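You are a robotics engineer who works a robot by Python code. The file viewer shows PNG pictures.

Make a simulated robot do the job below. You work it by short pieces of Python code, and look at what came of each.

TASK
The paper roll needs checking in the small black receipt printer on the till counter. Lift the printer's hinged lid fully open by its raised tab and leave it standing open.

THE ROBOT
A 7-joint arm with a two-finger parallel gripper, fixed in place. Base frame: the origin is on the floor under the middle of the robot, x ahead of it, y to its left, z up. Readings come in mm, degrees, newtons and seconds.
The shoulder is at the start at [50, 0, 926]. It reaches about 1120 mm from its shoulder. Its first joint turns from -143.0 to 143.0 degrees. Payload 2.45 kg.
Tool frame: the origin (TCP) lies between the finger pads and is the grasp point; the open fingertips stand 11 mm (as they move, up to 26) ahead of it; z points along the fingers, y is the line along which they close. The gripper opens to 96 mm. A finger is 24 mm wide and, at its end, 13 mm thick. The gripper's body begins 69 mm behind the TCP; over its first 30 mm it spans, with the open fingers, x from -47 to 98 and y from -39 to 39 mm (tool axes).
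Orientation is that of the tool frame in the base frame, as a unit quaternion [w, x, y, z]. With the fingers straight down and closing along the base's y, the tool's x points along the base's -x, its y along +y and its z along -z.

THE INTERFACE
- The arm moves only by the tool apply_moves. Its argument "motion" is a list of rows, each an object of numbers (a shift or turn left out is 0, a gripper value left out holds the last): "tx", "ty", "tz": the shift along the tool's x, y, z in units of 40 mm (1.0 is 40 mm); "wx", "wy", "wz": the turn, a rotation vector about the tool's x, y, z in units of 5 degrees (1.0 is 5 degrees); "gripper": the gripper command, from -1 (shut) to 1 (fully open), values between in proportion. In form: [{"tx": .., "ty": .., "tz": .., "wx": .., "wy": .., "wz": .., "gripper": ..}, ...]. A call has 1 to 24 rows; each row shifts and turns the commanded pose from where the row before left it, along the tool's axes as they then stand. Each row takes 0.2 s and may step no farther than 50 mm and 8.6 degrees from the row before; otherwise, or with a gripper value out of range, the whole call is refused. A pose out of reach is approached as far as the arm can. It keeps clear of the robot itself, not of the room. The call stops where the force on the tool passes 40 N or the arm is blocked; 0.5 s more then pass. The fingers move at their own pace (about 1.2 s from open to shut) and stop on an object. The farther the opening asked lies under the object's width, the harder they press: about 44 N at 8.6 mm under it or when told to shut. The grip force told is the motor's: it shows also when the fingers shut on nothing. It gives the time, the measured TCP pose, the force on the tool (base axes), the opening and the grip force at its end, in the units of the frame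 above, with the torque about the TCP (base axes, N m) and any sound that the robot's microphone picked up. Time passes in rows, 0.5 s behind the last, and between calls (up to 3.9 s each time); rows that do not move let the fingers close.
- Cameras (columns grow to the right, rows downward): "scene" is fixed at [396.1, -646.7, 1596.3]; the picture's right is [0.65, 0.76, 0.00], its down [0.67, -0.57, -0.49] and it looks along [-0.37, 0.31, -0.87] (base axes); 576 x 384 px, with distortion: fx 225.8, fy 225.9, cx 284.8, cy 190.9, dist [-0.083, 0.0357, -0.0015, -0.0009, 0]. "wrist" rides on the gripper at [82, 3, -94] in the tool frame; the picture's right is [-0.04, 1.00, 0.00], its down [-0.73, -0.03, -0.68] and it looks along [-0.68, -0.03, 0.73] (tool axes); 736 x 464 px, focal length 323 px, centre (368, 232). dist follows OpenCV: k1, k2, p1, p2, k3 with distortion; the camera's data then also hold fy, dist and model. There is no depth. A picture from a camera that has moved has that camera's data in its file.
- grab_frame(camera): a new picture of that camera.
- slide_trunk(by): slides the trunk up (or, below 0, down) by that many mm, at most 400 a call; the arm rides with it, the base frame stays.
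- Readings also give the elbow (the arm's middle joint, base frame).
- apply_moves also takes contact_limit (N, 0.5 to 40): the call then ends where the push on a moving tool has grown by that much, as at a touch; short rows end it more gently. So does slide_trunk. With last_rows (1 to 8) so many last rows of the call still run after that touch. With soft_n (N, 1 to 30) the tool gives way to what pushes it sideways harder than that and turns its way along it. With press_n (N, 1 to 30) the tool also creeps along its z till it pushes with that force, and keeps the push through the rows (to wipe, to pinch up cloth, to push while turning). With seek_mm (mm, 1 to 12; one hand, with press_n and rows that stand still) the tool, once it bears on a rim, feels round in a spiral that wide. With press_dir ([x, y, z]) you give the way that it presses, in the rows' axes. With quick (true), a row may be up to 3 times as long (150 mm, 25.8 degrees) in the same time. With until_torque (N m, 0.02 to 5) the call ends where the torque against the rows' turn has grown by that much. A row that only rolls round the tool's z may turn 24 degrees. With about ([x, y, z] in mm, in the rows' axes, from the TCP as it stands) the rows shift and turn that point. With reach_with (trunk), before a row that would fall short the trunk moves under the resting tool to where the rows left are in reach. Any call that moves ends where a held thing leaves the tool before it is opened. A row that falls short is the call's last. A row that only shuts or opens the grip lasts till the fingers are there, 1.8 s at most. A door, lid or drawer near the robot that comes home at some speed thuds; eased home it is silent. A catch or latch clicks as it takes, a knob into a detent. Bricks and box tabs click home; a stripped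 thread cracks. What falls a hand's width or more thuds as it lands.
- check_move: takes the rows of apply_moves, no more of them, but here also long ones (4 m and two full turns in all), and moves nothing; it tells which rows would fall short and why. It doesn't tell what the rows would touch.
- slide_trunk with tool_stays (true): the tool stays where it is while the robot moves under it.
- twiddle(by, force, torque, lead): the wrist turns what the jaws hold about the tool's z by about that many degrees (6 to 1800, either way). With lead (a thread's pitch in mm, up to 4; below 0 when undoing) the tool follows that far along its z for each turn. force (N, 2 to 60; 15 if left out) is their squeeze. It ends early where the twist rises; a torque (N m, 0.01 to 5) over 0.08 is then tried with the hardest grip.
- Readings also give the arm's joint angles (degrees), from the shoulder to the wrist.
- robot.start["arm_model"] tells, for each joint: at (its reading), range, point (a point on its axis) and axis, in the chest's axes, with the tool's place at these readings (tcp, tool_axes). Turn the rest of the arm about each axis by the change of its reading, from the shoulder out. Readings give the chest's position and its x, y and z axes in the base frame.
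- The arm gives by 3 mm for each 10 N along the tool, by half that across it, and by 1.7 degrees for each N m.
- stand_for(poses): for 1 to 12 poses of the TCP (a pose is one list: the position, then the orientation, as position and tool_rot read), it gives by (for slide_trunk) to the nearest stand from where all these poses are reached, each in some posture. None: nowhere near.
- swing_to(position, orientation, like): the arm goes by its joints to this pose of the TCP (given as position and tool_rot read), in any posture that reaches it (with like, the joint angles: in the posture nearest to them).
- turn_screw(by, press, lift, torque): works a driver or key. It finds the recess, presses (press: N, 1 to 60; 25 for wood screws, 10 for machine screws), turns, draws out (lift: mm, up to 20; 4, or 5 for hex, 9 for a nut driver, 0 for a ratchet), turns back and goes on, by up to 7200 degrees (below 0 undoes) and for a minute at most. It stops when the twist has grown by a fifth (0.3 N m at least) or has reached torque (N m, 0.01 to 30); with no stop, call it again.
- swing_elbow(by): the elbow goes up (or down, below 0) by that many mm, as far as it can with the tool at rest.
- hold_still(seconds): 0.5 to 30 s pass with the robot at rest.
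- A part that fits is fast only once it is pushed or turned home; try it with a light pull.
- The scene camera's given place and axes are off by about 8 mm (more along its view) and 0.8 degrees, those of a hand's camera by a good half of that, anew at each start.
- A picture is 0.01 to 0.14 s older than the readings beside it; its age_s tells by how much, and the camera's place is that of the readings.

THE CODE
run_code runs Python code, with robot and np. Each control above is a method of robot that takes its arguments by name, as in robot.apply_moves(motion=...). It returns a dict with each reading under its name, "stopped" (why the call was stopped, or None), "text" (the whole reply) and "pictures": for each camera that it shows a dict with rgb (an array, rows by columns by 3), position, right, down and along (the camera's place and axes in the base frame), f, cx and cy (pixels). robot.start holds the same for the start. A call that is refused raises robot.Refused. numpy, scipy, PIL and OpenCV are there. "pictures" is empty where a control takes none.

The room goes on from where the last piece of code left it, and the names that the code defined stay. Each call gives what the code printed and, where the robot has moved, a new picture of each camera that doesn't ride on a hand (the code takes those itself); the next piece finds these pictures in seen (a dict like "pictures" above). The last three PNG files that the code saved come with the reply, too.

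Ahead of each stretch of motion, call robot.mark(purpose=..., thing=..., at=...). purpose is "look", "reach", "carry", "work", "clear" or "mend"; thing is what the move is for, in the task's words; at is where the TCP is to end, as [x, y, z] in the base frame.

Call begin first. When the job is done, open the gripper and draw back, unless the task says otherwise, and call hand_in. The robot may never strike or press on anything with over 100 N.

Request:
begin()

```text
The code runs in /workdir/runs/start0.
time: 0.0
position: [193.7, -356.5, 1308.0]
tool_rot: [0.0, 0.0, 1.0, 0.001]
wrist_force: [0.6, -0.3, -0.2]
ft_torque: [0.01, -0.01, 0.04]
width: 95.8
gripper_force: 0.0
joint angles: [69.6, 2.6, -0.7, 13.6, 1.5, 39.3, -68.7]
elbow: [113.0, -140.2, 1526.5]
trunk travel left (down, up): [-586.0, 54.0]
chest position: [0.4, -0.2, 1010.7]
chest axes: [[1.0, -0.0002, 0.0], [0.0002, 1.0, 0.0], [0.0, 0.0, 1.0]]
at 0 s; pictures: scene
```

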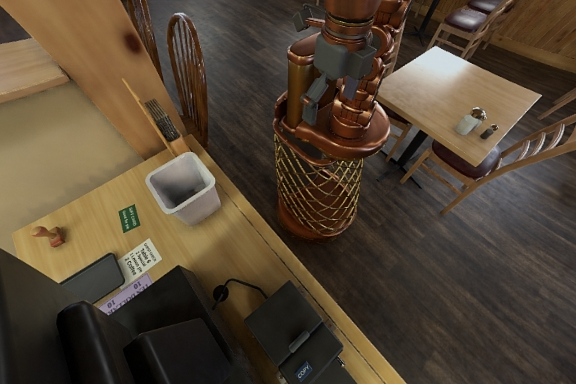

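```python
from PIL import Image
import cv2
print({k:v for k,v in robot.start.items() if k not in ('pictures',)})
s=robot.grab_frame(camera='scene'); w=robot.grab_frame(camera='wrist')
print(s['text']); print(w['text'])
S0=s['pictures']['scene']; W0=w['pictures']['wrist']
print({k:v for k,v in S0.items() if k!='rgb'});print({k:v for k,v in W0.items() if k!='rgb'})
Image.fromarray(S0['rgb']).resize((1728,1152),Image.LANCZOS).save('s0.png')
Image.fromarray(W0['rgb']).resize((1472,928),Image.LANCZOS).save('w0.png')
c=S0['rgb'][260:384,220:380].astype(float)
c=(255*(c/255)**0.55).astype(np.uint8)
Image.fromarray(c).resize((1280,992),Image.BICUBIC).save('s0c.png')
```

```text
{'stopped': None, 'text': 'time: 0.0\nposition: [193.7, -356.5, 1308.0]\ntool_rot: [0.0, 0.0, 1.0, 0.001]\nwrist_force: [0.6, -0.3, -0.2]\nft_torque: [0.01, -0.01, 0.04]\nwidth: 95.8\ngripper_force: 0.0\njoint angles: [69.6, 2.6, -0.7, 13.6, 1.5, 39.3, -68.7]\nelbow: [113.0, -140.2, 1526.5]\ntrunk travel left (down, up): [-586.0, 54.0]\nchest position: [0.4, -0.2, 1010.7]\nchest axes: [[1.0, -0.0002, 0.0], [0.0002, 1.0, 0.0], [0.0, 0.0, 1.0]]', 'time': 0.0, 'position': [193.7, -356.5, 1308.0], 'tool_rot': [0.0, 0.0, 1.0, 0.001], 'wrist_force': [0.6, -0.3, -0.2], 'ft_torque': [0.01, -0.01, 0.04], 'width': 95.8, 'gripper_force': 0.0, 'joint angles': [69.6, 2.6, -0.7, 13.6, 1.5, 39.3, -68.7], 'elbow': [113.0, -140.2, 1526.5], 'trunk travel left (down, up)': [-586.0, 54.0], 'chest position': [0.4, -0.2, 1010.7], 'chest axes': [[1.0, -0.0002, 0.0], [0.0002, 1.0, 0.0], [0.0, 0.0, 1.0]], 'arm_model': {'at': [69.6, 2.57, -0.67, 13.6, 1.51, 39.3, -68.69], 'range': [[-141.0, 141.0], [-24.0, 37.0], [-36.0, 36.0], [-17.0, 37.0], [-164.0, 164.0], [-39.0, 39.0], [-172.0, 172.0]], 'point': [[50.0, 0.0, -84.9], [53.3, -8.7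, 139.1], [60.6, -25.9, 277.3], [110.3, -142.6, 514.6], [132.7, -200.0, 547.2], [193.4, -355.7, 508.4], [193.4, -355.7, 448.4]], 'axis': [[0.0, 0.0, -1.0], [2.8118, 1.0458, -0.0001], [0.6909, -1.8577, -0.2678], [3.7437, 1.4058, -0.0934], [0.3209, -0.8235, 0.4679], [2.7953, 1.0893, 0.0001], [0.0001, -0.0002, -1.0]], 'slides': [False, False, False, False, False, False, False], 'tcp': [193.4, -355.8, 296.8], 'tool_axes': [[-1.0, 0.0003, -0.0001], [0.0003, 1.0, -0.0002], [0.0001, -0.0002, -1.0]]}}
taken
taken
{'position': array([ 396.1, -646.7, 1596.3]), 'right': array([0.6488, 0.761 , 0.    ]), 'down': array([ 0.6653, -0.5672, -0.4854]), 'along': array([-0.3694,  0.3149, -0.8743]), 'f': 225.8, 'cx': 284.8, 'cy': 190.9, 'fy': 225.9, 'dist': array([-0.083 ,  0.0357, -0.0015, -0.0009,  0.    ]), 'model': 'radial', 'age_s': 0.041}
{'position': array([ 111.8, -353.3, 1401.7]), 'right': array([0.0415, 0.9992, 0.    ]), 'down': array([ 0.7333, -0.0305,  0.6792]), 'along': array([ 0.6786, -0.0282, -0.7339]), 'f': 322.8, 'cx': 368.0, 'cy': 232.0, 'age_s': 0.025}
at 0 s; pictures: s0.png, w0.png, s0c.png
```

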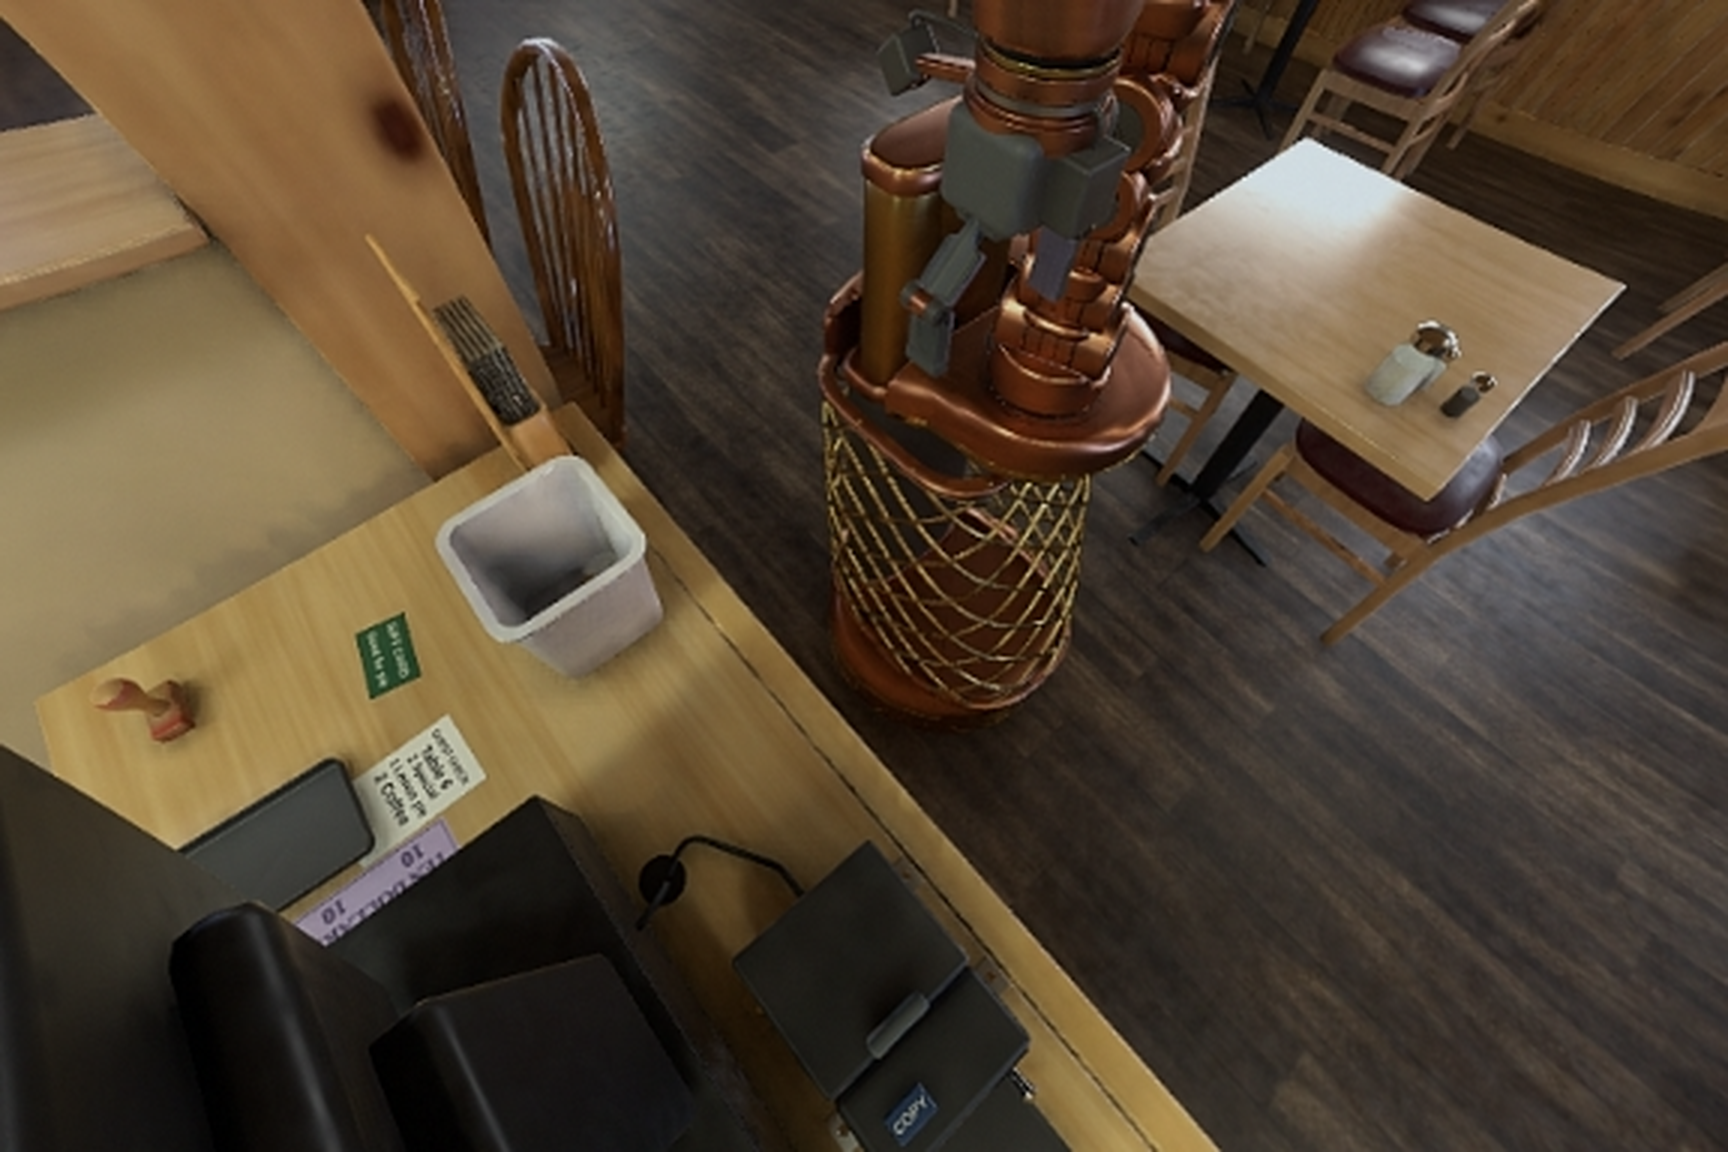

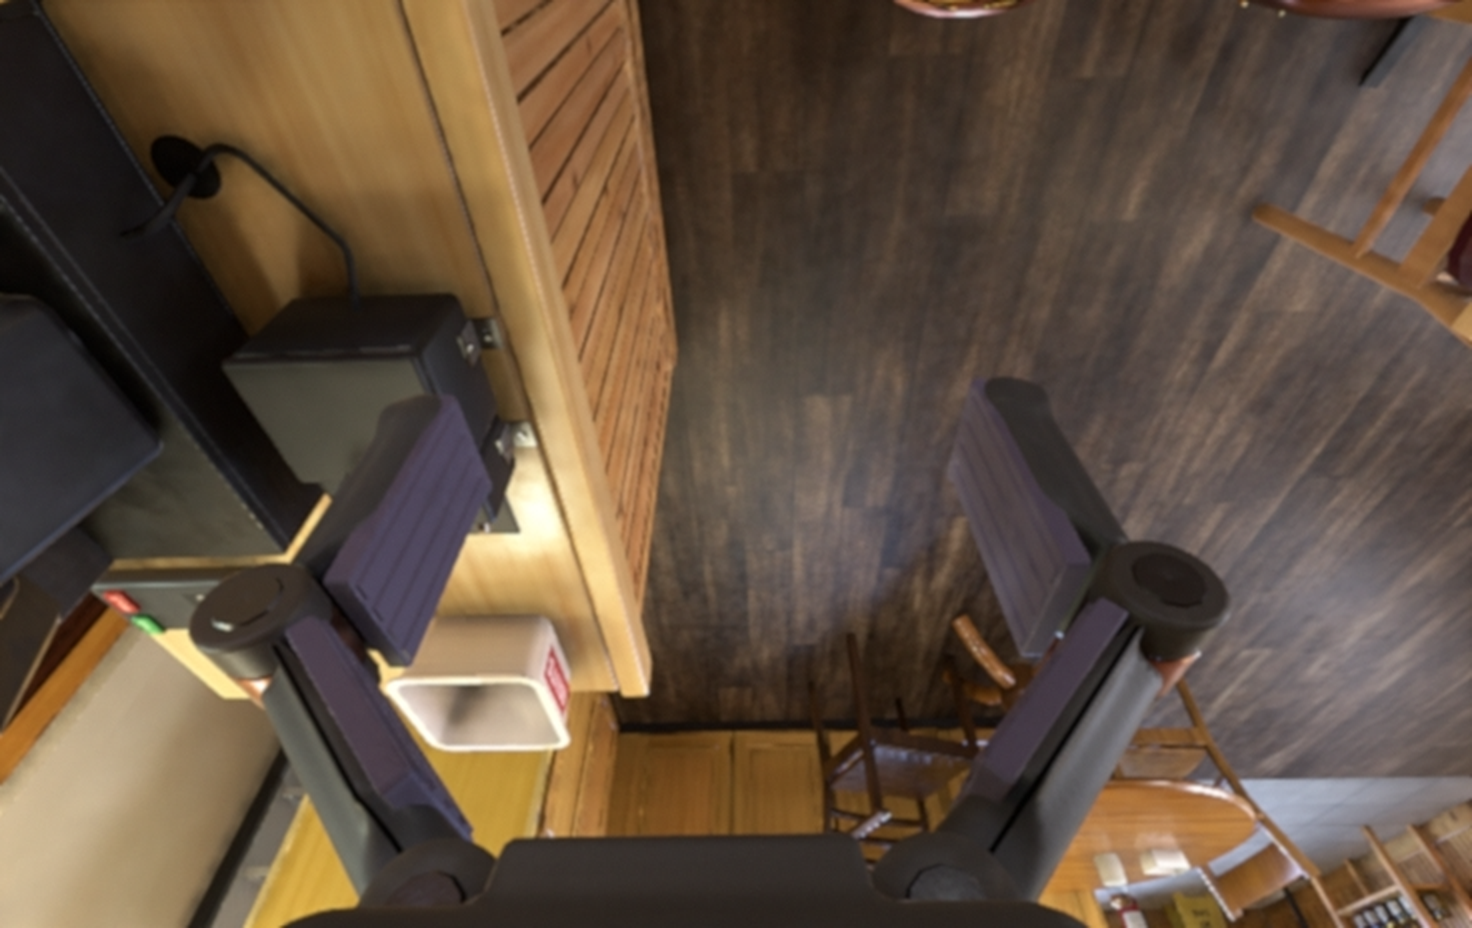

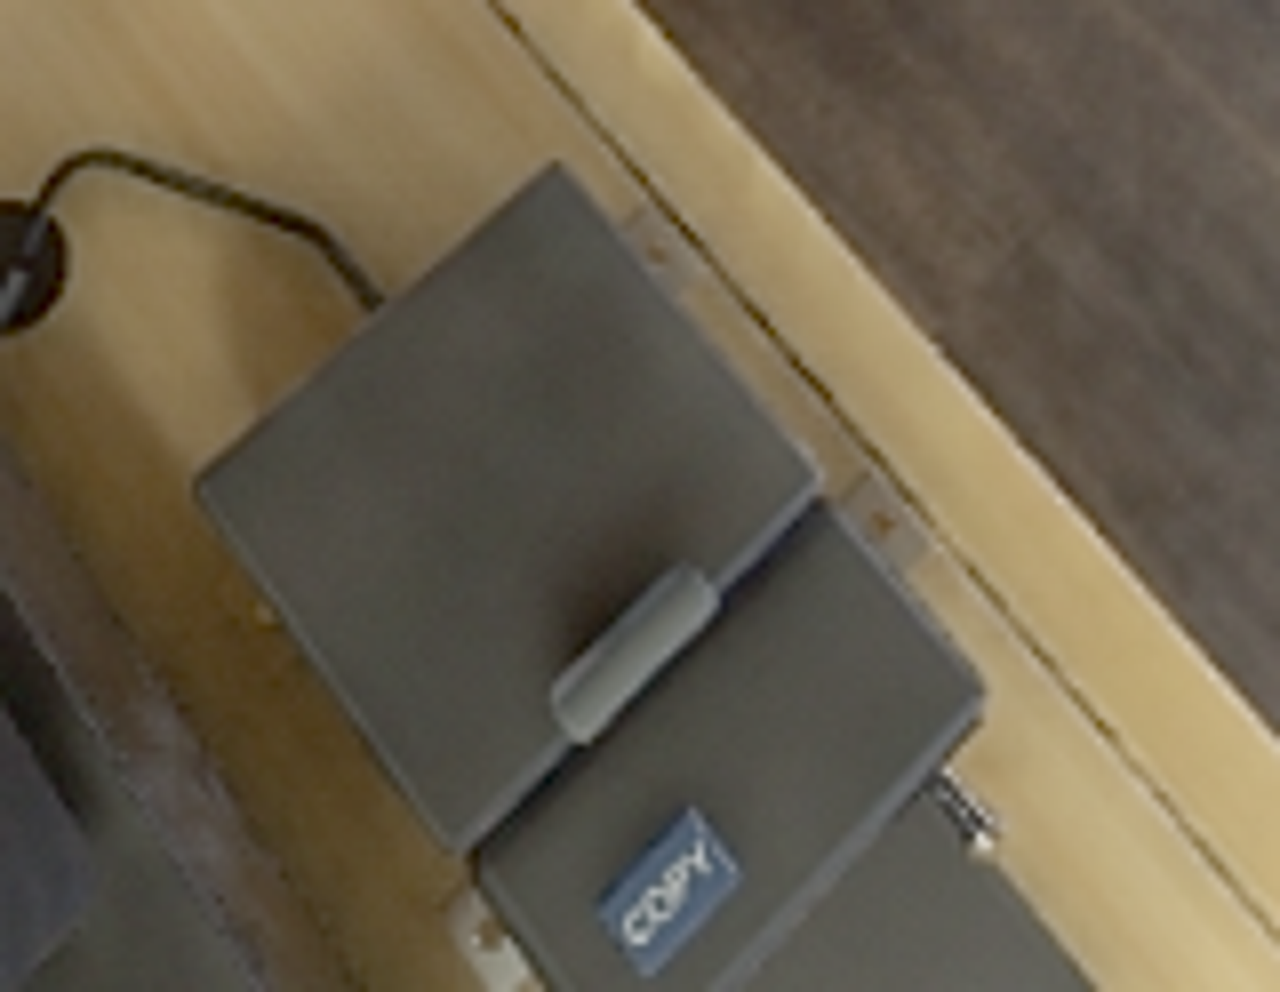

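```python
def ray(C,u,v):
    if 'dist' in C:
        K=np.array([[C['f'],0,C['cx']],[0,C.get('fy',C['f']),C['cy']],[0,0,1]])
        x,y=cv2.undistortPoints(np.array([[[u,v]]],float),K,np.array(C['dist']))[0,0]
    else: x,y=(u-C['cx'])/C['f'],(v-C['cy'])/C['f']
    d=x*C['right']+y*C['down']+C['along']; return np.array(C['position'],float),d/np.linalg.norm(d)
def proj(C,P):
    P=np.atleast_2d(np.array(P,float))-C['position']
    Q=np.stack([P@C['right'],P@C['down'],P@C['along']],1)
    K=np.array([[C['f'],0,C['cx']],[0,C.get('fy',C['f']),C['cy']],[0,0,1]])
    return cv2.projectPoints(Q,np.zeros(3),np.zeros(3),K,np.array(C.get('dist',np.zeros(5)),float))[0][:,0]
def tri(*rs):
    A=np.zeros((3,3));b=np.zeros(3)
    for o,d in rs:
        M=np.eye(3)-np.outer(d,d);A+=M;b+=M@o
    p=np.linalg.solve(A,b)
    return p.round(1),[round(float(np.linalg.norm(np.cross(p-o,d))),1) for o,d in rs]
def onz(r,z):
    o,d=r; return (o+d*(z-o[2])/d[2]).round(1)
def crop(C,x0,y0,x1,y1,k,name,g=0.6):
    c=C['rgb'][y0:y1,x0:x1].astype(float)
    c=(255*(c/255)**g).astype(np.uint8)
    Image.fromarray(c).resize(((x1-x0)*k,(y1-y0)*k),Image.BICUBIC).save(name)
def avg(cam,n=6):
    ps=[robot.grab_frame(camera=cam)['pictures'][cam] for _ in range(n)]
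    C=dict(ps[-1]); C['rgb']=np.mean([p['rgb'] for p in ps],0).round().astype(np.uint8); return C
S0=avg('scene');W0=avg('wrist')
crop(W0,60,50,290,290,5,'w0c.png')
crop(S0,190,250,380,384,7,'s0c.png')
```

```text
at 0 s; pictures: w0c.png, s0c.png
```

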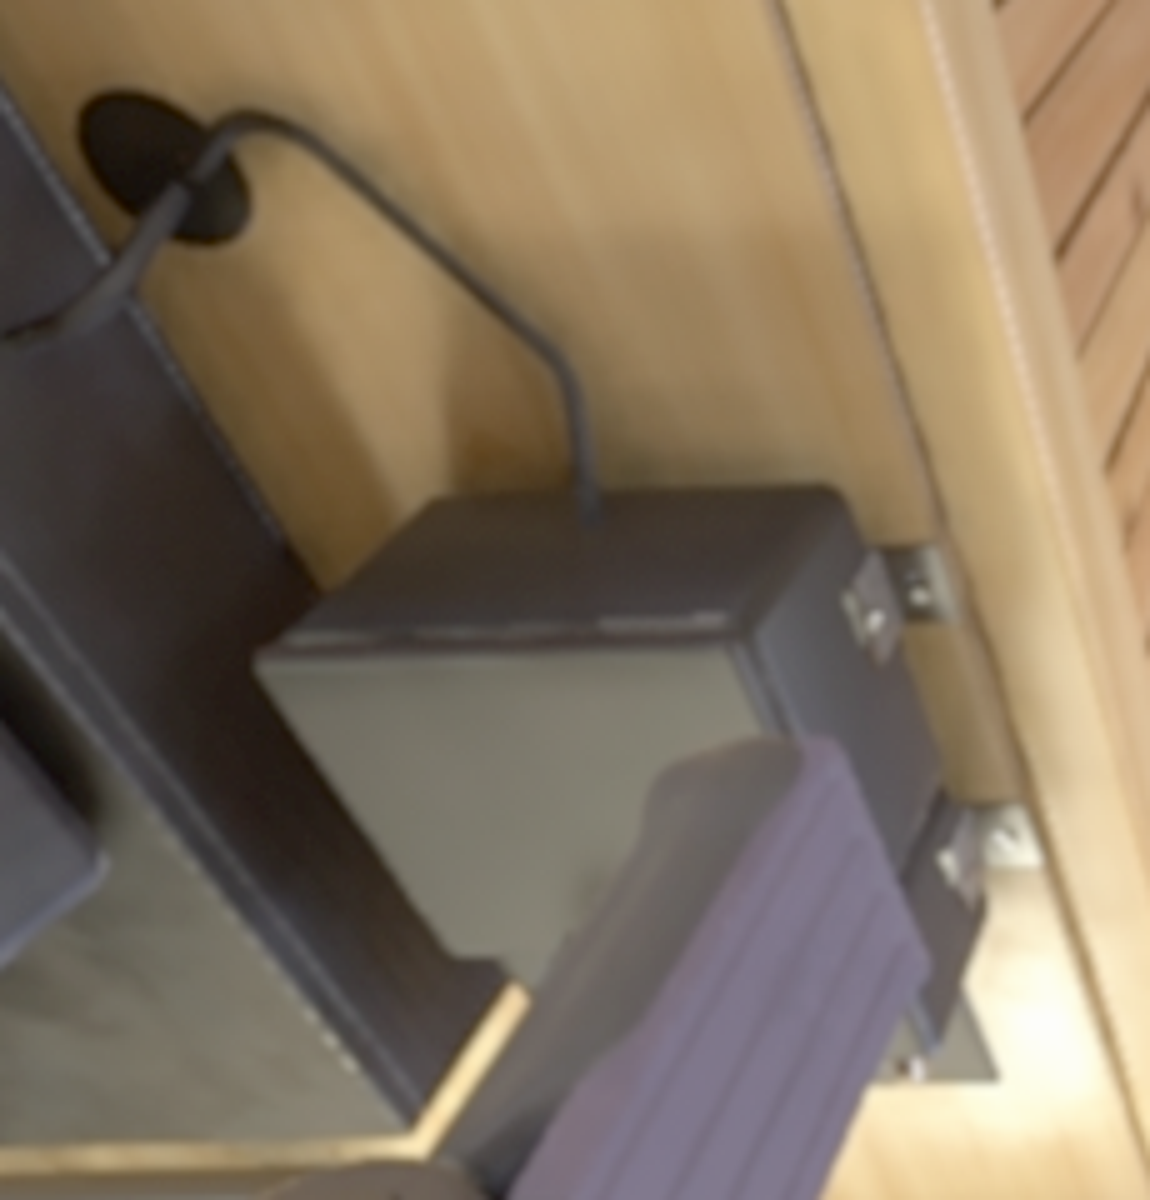

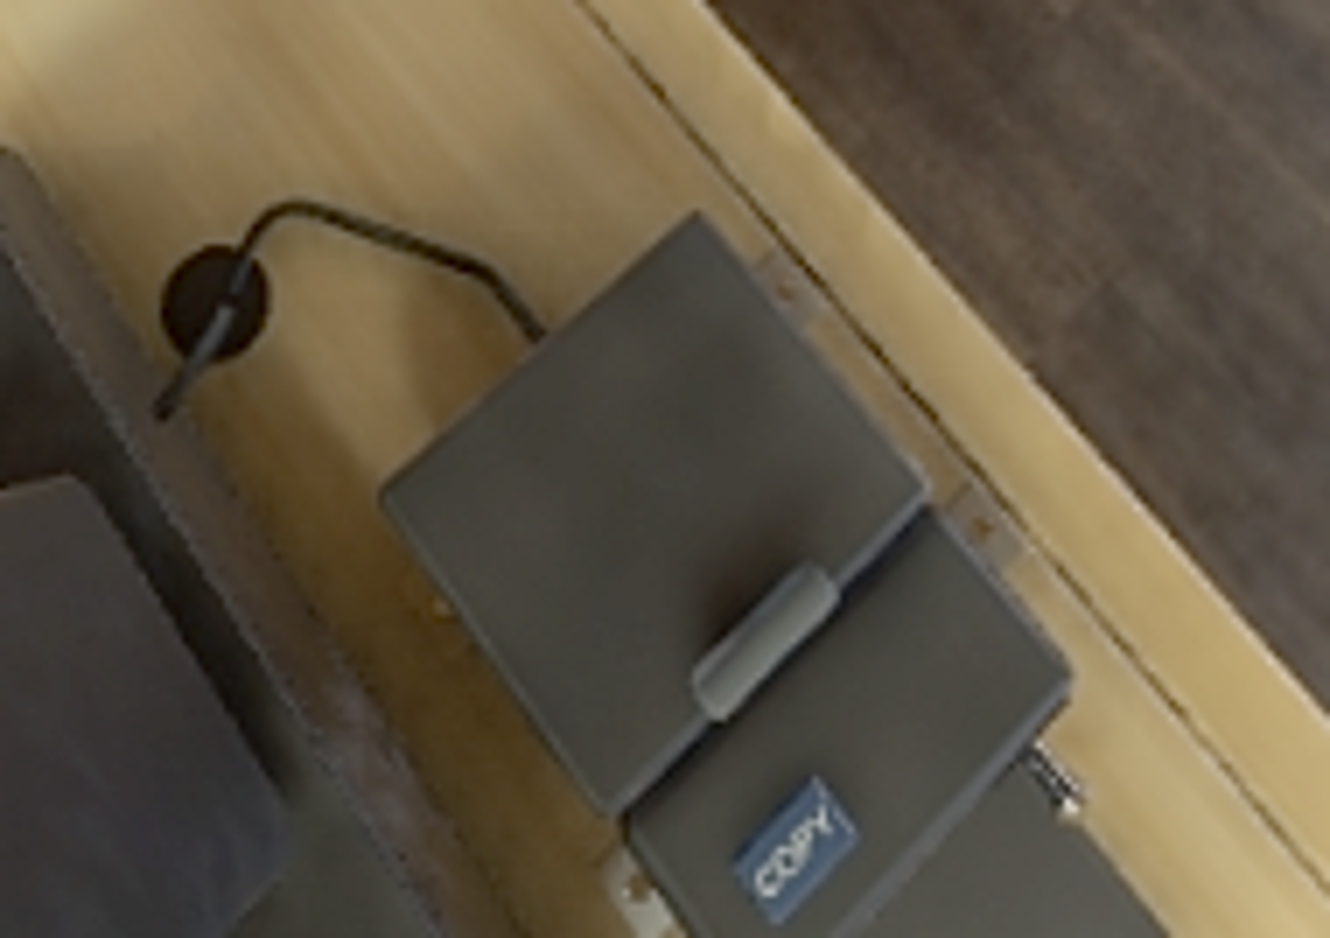

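```python
def px(x0,y0,k): return lambda X,Y:(x0+(X+.5)/k-.5,y0+(Y+.5)/k-.5)
ps=px(190,250,7);pw=px(60,50,5)
pairs={'BL':((378,494),(254,660)),'BR':((698,210),(738,643)),'FL':((610,818),(452,957)),'grom':((216,302),(165,167)),'scr1':((786,291),(918,588)),'scr2':((982,527),(1008,835))}
for k,(a,b) in pairs.items(): print(k,tri(ray(S0,*ps(*a)),ray(W0,*pw(*b))))
```

```text
BL (array([ 349.2, -724.9, 1023.5]), [2.6, 2.6])
BR (array([ 349.2, -588.4, 1022.9]), [3.1, 3.1])
FL (array([ 463.1, -723.7, 1026.4]), [1.4, 1.4])
grom (array([ 246.6, -746.7,  929.8]), [3.7, 3.7])
scr1 (array([ 386.4, -574. ,  935. ]), [2.4, 2.4])
scr2 (array([ 495.3, -574. ,  932.5]), [2.8, 2.8])
at 0 s; pictures: none, as the robot has not moved
```

```python
for k,a in {'BL':(378,494),'BR':(698,210),'FL':(610,818),'FR':(932,490)}.items(): print(k,onz(ray(S0,*ps(*a)),1024))
for z in (1024,1035,1045,1055):
    print(z,[onz(ray(S0,*ps(*a)),z) for a in [(694,686),(718,722),(842,596),(815,562)]])
for k,a in {'bodyFR':(1072,685),'copy':(795,850)}.items(): print(k,onz(ray(S0,*ps(*a)),1015))
# till
print('till corner', tri(ray(S0,*ps(290,830)),ray(W0,*pw(105,865))))
for z in (1000,1030,1060): print(z,onz(ray(S0,533/3,797/3),z),onz(ray(W0,*pw(410,1125)),z),onz(ray(W0,*pw(0,570)),z))
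print(onz(ray(S0,580/3,815/3),932),onz(ray(W0,*pw(130,300)),932))
crop(S0,0,220,260,384,5,'s0t.png',0.45)
crop(W0,0,0,200,400,3,'w0t.png',0.45)
```

```text
BL [ 347.2 -726.6 1024. ]
BR [ 347.1 -590.7 1024. ]
FL [ 462.4 -725.  1024. ]
FR [ 461.9 -590.5 1024. ]
1024 [array([ 453. , -683.8, 1024. ]), array([ 464.9, -684.5, 1024. ]), array([ 464.8, -632.8, 1024. ]), array([ 452.3, -632.8, 1024. ])]
1035 [array([ 451.9, -683.1, 1035. ]), array([ 463.5, -683.7, 1035. ]), array([ 463.5, -633.1, 1035. ]), array([ 451.2, -633.1, 1035. ])]
1045 [array([ 450.9, -682.5, 1045. ]), array([ 462.3, -683.1, 1045. ]), array([ 462.3, -633.3, 1045. ]), array([ 450.2, -633.3, 1045. ])]
1055 [array([ 449.9, -681.8, 1055. ]), array([ 461.1, -682.4, 1055. ]), array([ 461.1, -633.6, 1055. ]), array([ 449.2, -633.6, 1055. ])]
bodyFR [ 531.2 -595.  1015. ]
copy [ 505.8 -689.1 1015. ]
till corner (array([ 405.4, -792.6, 1042.7]), [3.0, 3.0])
1000 [ 132.9 -789.  1000. ] [ 577.1 -810.3 1000. ] [ 333.1 -800.1 1000. ]
1030 [ 146.2 -781.8 1030. ] [ 542.3 -776.2 1030. ] [ 316.6 -766.7 1030. ]
1060 [ 159.4 -774.7 1060. ] [ 507.6 -742.1 1060. ] [ 300.  -733.4 1060. ]
[ 147. -778.  932.] [ 284.4 -775.3  932. ]
at 0 s; pictures: s0t.png, w0t.png
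```

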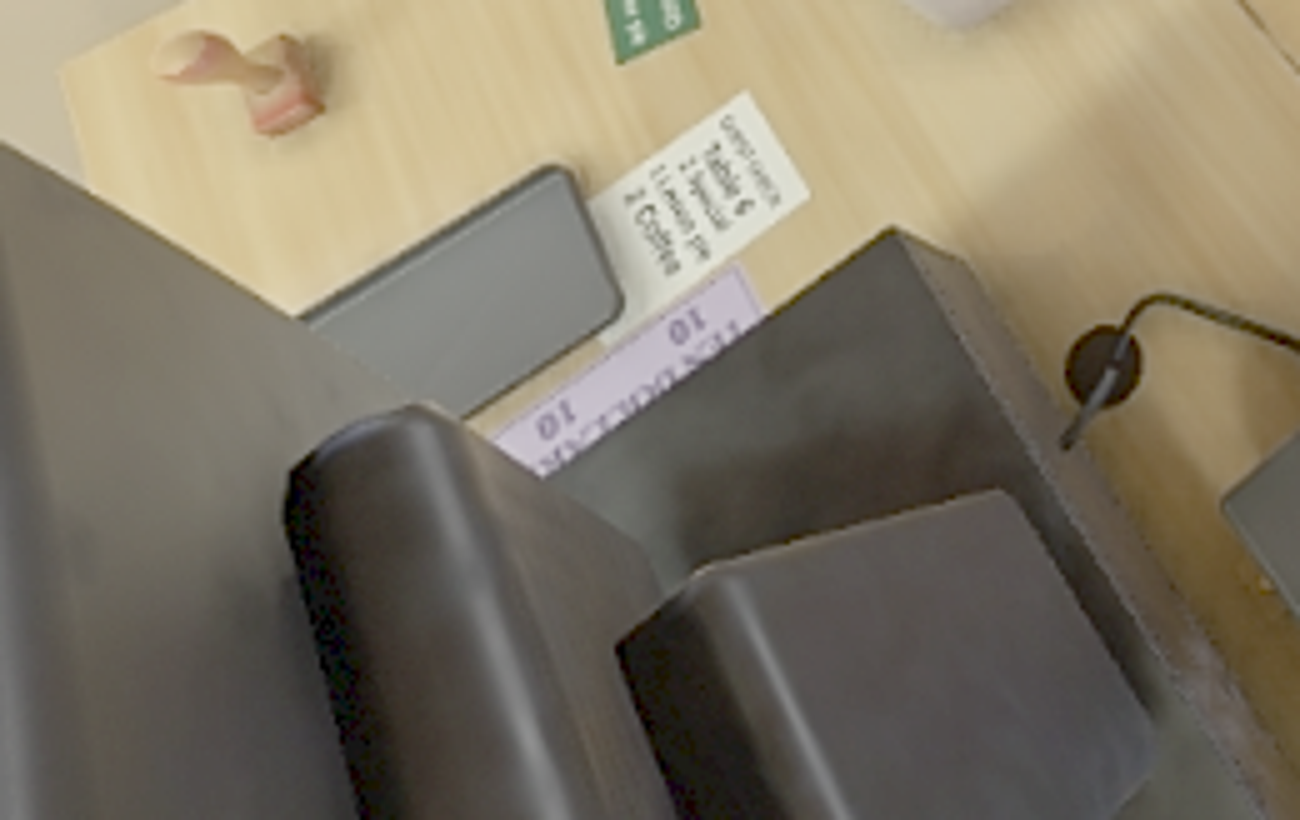

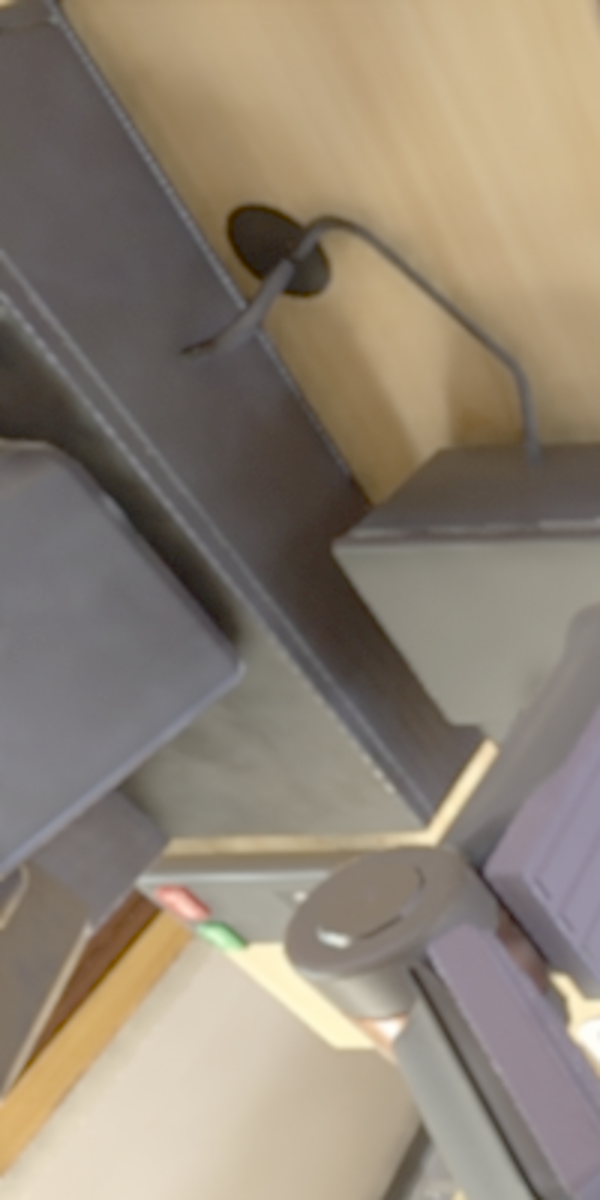

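```python
from scipy.spatial.transform import Rotation as Ro, Slerp
def q2R(q): return Ro.from_quat([q[1],q[2],q[3],q[0]])
def R2q(R): q=R.as_quat(); return [float(q[3]),float(q[0]),float(q[1]),float(q[2])]
Rdown=Ro.from_matrix(np.array([[-1,0,0],[0,1,0],[0,0,-1.]]))
def Ry(a): return Ro.from_rotvec([0,-np.radians(a),0])   # +a: the way the lid opens
def Rt(a): return Ry(a)*Rdown
def rows_from(p,R,poses,grip=None):
    rows=[];p=np.array(p,float)
    for i,(p2,R2) in enumerate(poses):
        t=R.inv().apply(np.array(p2)-p)/40; w=np.degrees((R.inv()*R2).as_rotvec())/5
        r=dict(tx=float(t[0]),ty=float(t[1]),tz=float(t[2]),wx=float(w[0]),wy=float(w[1]),wz=float(w[2]))
        if grip is not None: r['gripper']=float(grip[i] if hasattr(grip,'__len__') else grip)
        rows.append(r);p=np.array(p2,float);R=R2
    return rows
def line(p,R,p2,R2,n,ease=True):
    sl=Slerp([0,1],Ro.concatenate([R,R2])); out=[]
    for i in range(1,n+1):
        s=i/n
        if ease: s=0.5*s+0.5*(3*s*s-2*s**3)
        out.append((np.array(p)+(np.array(p2)-np.array(p))*s,sl(min(s,1))))
    return out
def pose(r): return np.array(r['position'],float),q2R(r['tool_rot'])
def arc(p,R,H,angs): return [(H+Ry(a).apply(np.array(p)-H),Ry(a)*R) for a in angs]
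cur=robot.start
p0,R0=pose(cur)
H=np.array([351,-658,1019.])
for t0 in (-30,-40,-50):
    G=np.array([462,-658,1050.]);RG=Rt(t0);zz=RG.apply([0,0,1])
    poses=[(G-70*zz,RG),(G,RG)]+arc(G,RG,H,np.arange(8,121,8))
    print(t0,zz.round(2),robot.check_move(motion=rows_from(p0,R0,poses))['text'])
```

```text
-30 [-0.5   0.   -0.87] would fall short: row 1, 2, 3, 4, 5, 6, 7, 8, 9 (row 1: joint 6 at its end (1 is at the shoulder); short by 394.0 mm and 25.0 degrees; another posture of the arm reaches the last pose; with reach_with the robot looks for a place from which the rows are in reach)
-40 [-0.64  0.   -0.77] would fall short: row 1, 2, 3, 4, 5, 6, 7, 8, 9, 10 (row 1: joint 6 at its end (1 is at the shoulder); short by 427.0 mm and 36.0 degrees; another posture of the arm reaches the last pose; with reach_with the robot looks for a place from which the rows are in reach)
-50 [-0.77  0.   -0.64] would fall short: row 1, 2, 3, 4, 5, 6, 7, 8, 9, 10, 11 (row 1: joint 6 at its end (1 is at the shoulder); short by 451.0 mm and 46.0 degrees; another posture of the arm reaches the last pose; with reach_with the robot looks for a place from which the rows are in reach)
at 0 s; pictures: scene
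```

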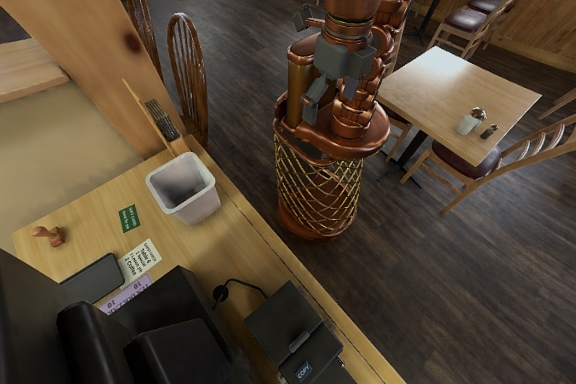

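```python
from scipy.optimize import least_squares, minimize
AM=robot.start['arm_model']
q0=np.array(AM['at']);rng=np.array(AM['range']);PT=np.array(AM['point']);AX=np.array(AM['axis'])
chest=np.array(robot.start['chest position'])
def fk(q,dz=0,pts=False):
    R=Ro.identity();t=np.zeros(3);P=[]
    for i in range(7):
        P.append(R.apply(PT[i])+t+chest+[0,0,dz])
        Ri=Ro.from_rotvec(AX[i]*np.radians(q[i]-q0[i]))
        t=t+R.apply(PT[i]-Ri.apply(PT[i]));R=R*Ri
    p=R.apply(AM['tcp'])+t+chest+[0,0,dz]
    Rr=R*Ro.from_matrix(np.array(AM['tool_axes']).T)
    return (p,Rr,np.array(P)) if pts else (p,Rr)
gain=np.linalg.norm(AX,axis=1)
mid=rng.mean(1);half=(rng[:,1]-rng[:,0])/2
def ik(p,R,qi,dz=0,wm=0.0):
    def f(q):
        pp,RR=fk(q,dz)
        return np.r_[pp-p,np.degrees((RR*R.inv()).as_rotvec())*4,0.02*(q-qi)*gain,wm*((q-mid)/half)**3]
    s=least_squares(f,np.clip(qi,rng[:,0]+1e-3,rng[:,1]-1e-3),bounds=(rng[:,0],rng[:,1]))
    return s.x,np.linalg.norm(s.fun[:3]),np.linalg.norm(s.fun[3:6])/4
np.set_printoptions(suppress=True,linewidth=160)
for t0 in (0,-15,-30,-45):
    G=np.array([462,-658,1050.]);RG=Rt(t0);zz=RG.apply([0,0,1])
    print('tilt',t0)
    q=q0.copy()
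    for p,R in line(p0,R0,G-70*zz,RG,4)+[(G,RG)]+arc(G,RG,H,np.arange(20,121,20)):
        q,e1,e2=ik(p,R,q,0,1.0)
        print(p.round(),q.round(1),round(e1,1),round(e2,1),fk(q,0,True)[2][[3,5]].round().tolist())
```

```text
tilt 0
[ 248. -418. 1270.] [ 65.1   6.6  -0.2  10.7   0.4  39.  -64.8] 2.1 0.7 [[149.0, -208.0, 1487.0], [247.0, -415.0, 1480.0]]
[ 328. -507. 1214.] [ 61.8  12.4  -0.2   5.3   0.4  39.  -61.3] 14.5 4.9 [[204.0, -281.0, 1406.0], [314.0, -482.0, 1416.0]]
[ 408. -597. 1158.] [ 59.5  17.9  -0.1  -0.9   0.2  39.  -59.1] 45.9 12.9 [[246.0, -327.0, 1305.0], [362.0, -520.0, 1347.0]]
[ 462. -658. 1120.] [ 58.3  20.9  -0.1  -4.    0.2  37.9 -57.9] 84.9 19.5 [[263.0, -340.0, 1245.0], [381.0, -528.0, 1299.0]]
[ 462. -658. 1050.] [ 58.3  22.8  -0.1  -4.    0.1  36.7 -57.9] 77.9 17.7 [[267.0, -346.0, 1208.0], [387.0, -538.0, 1240.0]]
[ 445. -658. 1086.] [ 62.9  22.1   2.5  -3.6  17.1  35.4 -57.8] 57.5 13.0 [[215.0, -370.0, 1222.0], [330.0, -564.0, 1262.0]]
[ 416. -658. 1114.] [ 68.9  22.    5.   -2.6  35.7  33.7 -61.2] 39.8 9.0 [[155.0, -391.0, 1221.0], [261.0, -589.0, 1261.0]]
[ 380. -658. 1131.] [ 75.9  23.    6.6  -0.8  55.8  32.  -69.7] 27.0 6.1 [[93.0, -404.0, 1200.0], [190.0, -609.0, 1230.0]]
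[ 340. -658. 1134.] [ 82.4  24.9   7.2   1.7  76.7  31.1 -83.2] 20.4 4.6 [[43.0, -409.0, 1160.0], [129.0, -621.0, 1169.0]]
[ 301. -658. 1123.] [ 86.8  27.5   6.7   4.3  96.8  32.2 -98.1] 20.1 4.6 [[16.0, -406.0, 1107.0], [92.0, -621.0, 1090.0]]
[ 269. -658. 1100.] [  87.6   30.3    5.9    6.5  115.4   34.9 -109.4] 26.5 6.2 [[16.0, -396.0, 1051.0], [83.0, -610.0, 1004.0]]
tilt -15
[ 252. -418. 1269.] [ 63.1   6.7  -0.4  10.7  -2.2  39.  -63.9] 4.8 1.6 [[159.0, -205.0, 1486.0], [259.0, -410.0, 1477.0]]
[ 337. -507. 1213.] [ 56.6  12.5   0.    5.4  -7.7  39.  -60.8] 22.3 7.6 [[228.0, -269.0, 1403.0], [341.0, -468.0, 1408.0]]
[ 422. -597. 1156.] [ 54.8  18.1  -1.1  -0.4 -10.8  39.  -60.2] 60.6 17.3 [[279.0, -306.0, 1303.0], [399.0, -498.0, 1338.0]]
[ 480. -658. 1118.] [ 55.   21.1  -2.2  -3.8 -12.1  38.6 -60.2] 106.1 24.5 [[297.0, -316.0, 1241.0], [420.0, -503.0, 1292.0]]
[ 462. -658. 1050.] [ 55.9  22.8  -2.1  -3.8 -12.1  37.9 -60.2] 93.9 21.6 [[295.0, -326.0, 1206.0], [416.0, -518.0, 1238.0]]
[ 445. -658. 1086.] [ 60.2  21.8   0.6  -4.    4.4  37.2 -58.4] 71.2 16.3 [[248.0, -353.0, 1228.0], [363.0, -546.0, 1272.0]]
[ 416. -658. 1114.] [ 65.8  21.3   3.4  -3.4  22.1  35.9 -59.1] 49.9 11.4 [[189.0, -378.0, 1236.0], [295.0, -574.0, 1285.0]]
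[ 380. -658. 1131.] [ 72.8  21.8   5.7  -2.1  41.4  34.2 -63.9] 32.8 7.5 [[122.0, -397.0, 1226.0], [218.0, -600.0, 1268.0]]
[ 340. -658. 1134.] [ 80.3  23.3   6.9  -0.1  61.8  32.6 -73.9] 22.0 5.0 [[60.0, -407.0, 1193.0], [145.0, -618.0, 1219.0]]
[ 301. -658. 1123.] [ 86.4  25.8   7.1   2.4  82.1  32.1 -88.2] 18.4 4.2 [[15.0, -408.0, 1142.0], [90.0, -624.0, 1142.0]]
[ 269. -658. 1100.] [  89.4   28.7    6.6    4.8  101.2   33.5 -102.3] 22.0 5.1 [[-2.0, -401.0, 1082.0], [64.0, -618.0, 1051.0]]
tilt -30
[ 255. -418. 1268.] [ 61.2   6.8  -0.6  10.8  -4.8  39.  -63.1] 7.2 2.5 [[169.0, -202.0, 1484.0], [272.0, -406.0, 1473.0]]
[ 345. -507. 1209.] [ 51.8  12.9   0.3   5.6 -15.6  39.  -60.6] 29.6 10.2 [[252.0, -259.0, 1396.0], [368.0, -456.0, 1397.0]]
[ 435. -597. 1151.] [ 50.3  18.6  -1.9  -0.  -21.6  39.  -62.1] 75.2 21.6 [[310.0, -285.0, 1293.0], [432.0, -477.0, 1320.0]]
[ 497. -658. 1111.] [ 51.7  21.6  -4.1  -3.2 -24.3  38.9 -63.5] 127.7 29.7 [[328.0, -292.0, 1230.0], [456.0, -477.0, 1274.0]]
[ 462. -658. 1050.] [ 53.4  23.1  -4.   -3.2 -24.4  38.6 -63.7] 110.6 25.7 [[321.0, -305.0, 1200.0], [444.0, -497.0, 1228.0]]
[ 445. -658. 1086.] [ 57.8  21.8  -1.6  -3.9  -8.3  38.6 -60.8] 86.4 19.9 [[278.0, -334.0, 1228.0], [395.0, -526.0, 1272.0]]
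[ 416. -658. 1114.] [ 63.   21.    1.4  -3.9   8.9  37.9 -59.5] 62.4 14.4 [[223.0, -362.0, 1244.0], [330.0, -557.0, 1297.0]]
[ 380. -658. 1131.] [ 69.5  21.    4.2  -3.1  27.4  36.4 -61.3] 41.3 9.6 [[156.0, -386.0, 1244.0], [252.0, -587.0, 1296.0]]
[ 340. -658. 1134.] [ 77.2  22.    6.2  -1.6  47.3  34.6 -67.6] 26.1 6.1 [[87.0, -402.0, 1221.0], [171.0, -611.0, 1261.0]]
[ 301. -658. 1123.] [ 84.6  24.1   7.1   0.6  67.5  33.1 -79.1] 18.4 4.3 [[28.0, -408.0, 1176.0], [101.0, -624.0, 1193.0]]
[ 269. -658. 1100.] [ 89.6  27.1   7.    3.   87.   33.  -93.6] 18.8 4.3 [[-7.0, -404.0, 1116.0], [57.0, -623.0, 1102.0]]
tilt -45
[ 258. -418. 1266.] [ 59.5   7.   -0.8  10.8  -7.3  39.  -62.3] 9.4 3.2 [[178.0, -200.0, 1482.0], [284.0, -403.0, 1467.0]]
[ 353. -507. 1204.] [ 47.3  13.5   0.6   5.8 -23.3  39.  -60.7] 36.2 12.6 [[275.0, -249.0, 1387.0], [392.0, -445.0, 1381.0]]
[ 447. -597. 1142.] [ 46.2  19.5  -2.5   0.3 -32.4  39.  -64.7] 89.1 25.6 [[338.0, -266.0, 1275.0], [463.0, -457.0, 1295.0]]
[ 511. -658. 1099.] [ 48.3  22.4  -5.6  -2.3 -36.7  38.7 -67.7] 148.3 34.6 [[355.0, -268.0, 1213.0], [486.0, -452.0, 1246.0]]
[ 462. -658. 1050.] [ 50.7  23.6  -5.5  -2.3 -37.1  38.8 -67.9] 127.2 29.6 [[345.0, -283.0, 1189.0], [468.0, -475.0, 1208.0]]
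[ 445. -658. 1086.] [ 55.1  21.9  -3.5  -3.2 -21.   39.  -64.2] 101.5 24.0 [[307.0, -313.0, 1225.0], [424.0, -506.0, 1262.0]]
[ 416. -658. 1114.] [ 60.4  20.8  -0.9  -3.7  -4.2  39.  -61.8] 75.9 17.9 [[255.0, -344.0, 1248.0], [364.0, -538.0, 1299.0]]
[ 380. -658. 1131.] [ 66.4  20.5   2.2  -3.7  13.8  38.4 -61.3] 52.3 12.1 [[192.0, -372.0, 1254.0], [290.0, -571.0, 1312.0]]
[ 340. -658. 1134.] [ 73.7  21.    5.   -2.7  33.1  36.7 -64.3] 32.8 7.6 [[121.0, -394.0, 1243.0], [206.0, -600.0, 1294.0]]
[ 301. -658. 1123.] [ 81.7  22.7   6.6  -1.   53.   34.8 -72.2] 20.6 4.8 [[52.0, -406.0, 1207.0], [125.0, -620.0, 1239.0]]
[ 269. -658. 1100.] [ 88.3  25.4   7.1   1.2  72.7  33.5 -84.8] 17.0 3.9 [[2.0, -406.0, 1151.0], [65.0, -626.0, 1155.0]]
at 0 s; pictures: none, as the robot has not moved
```

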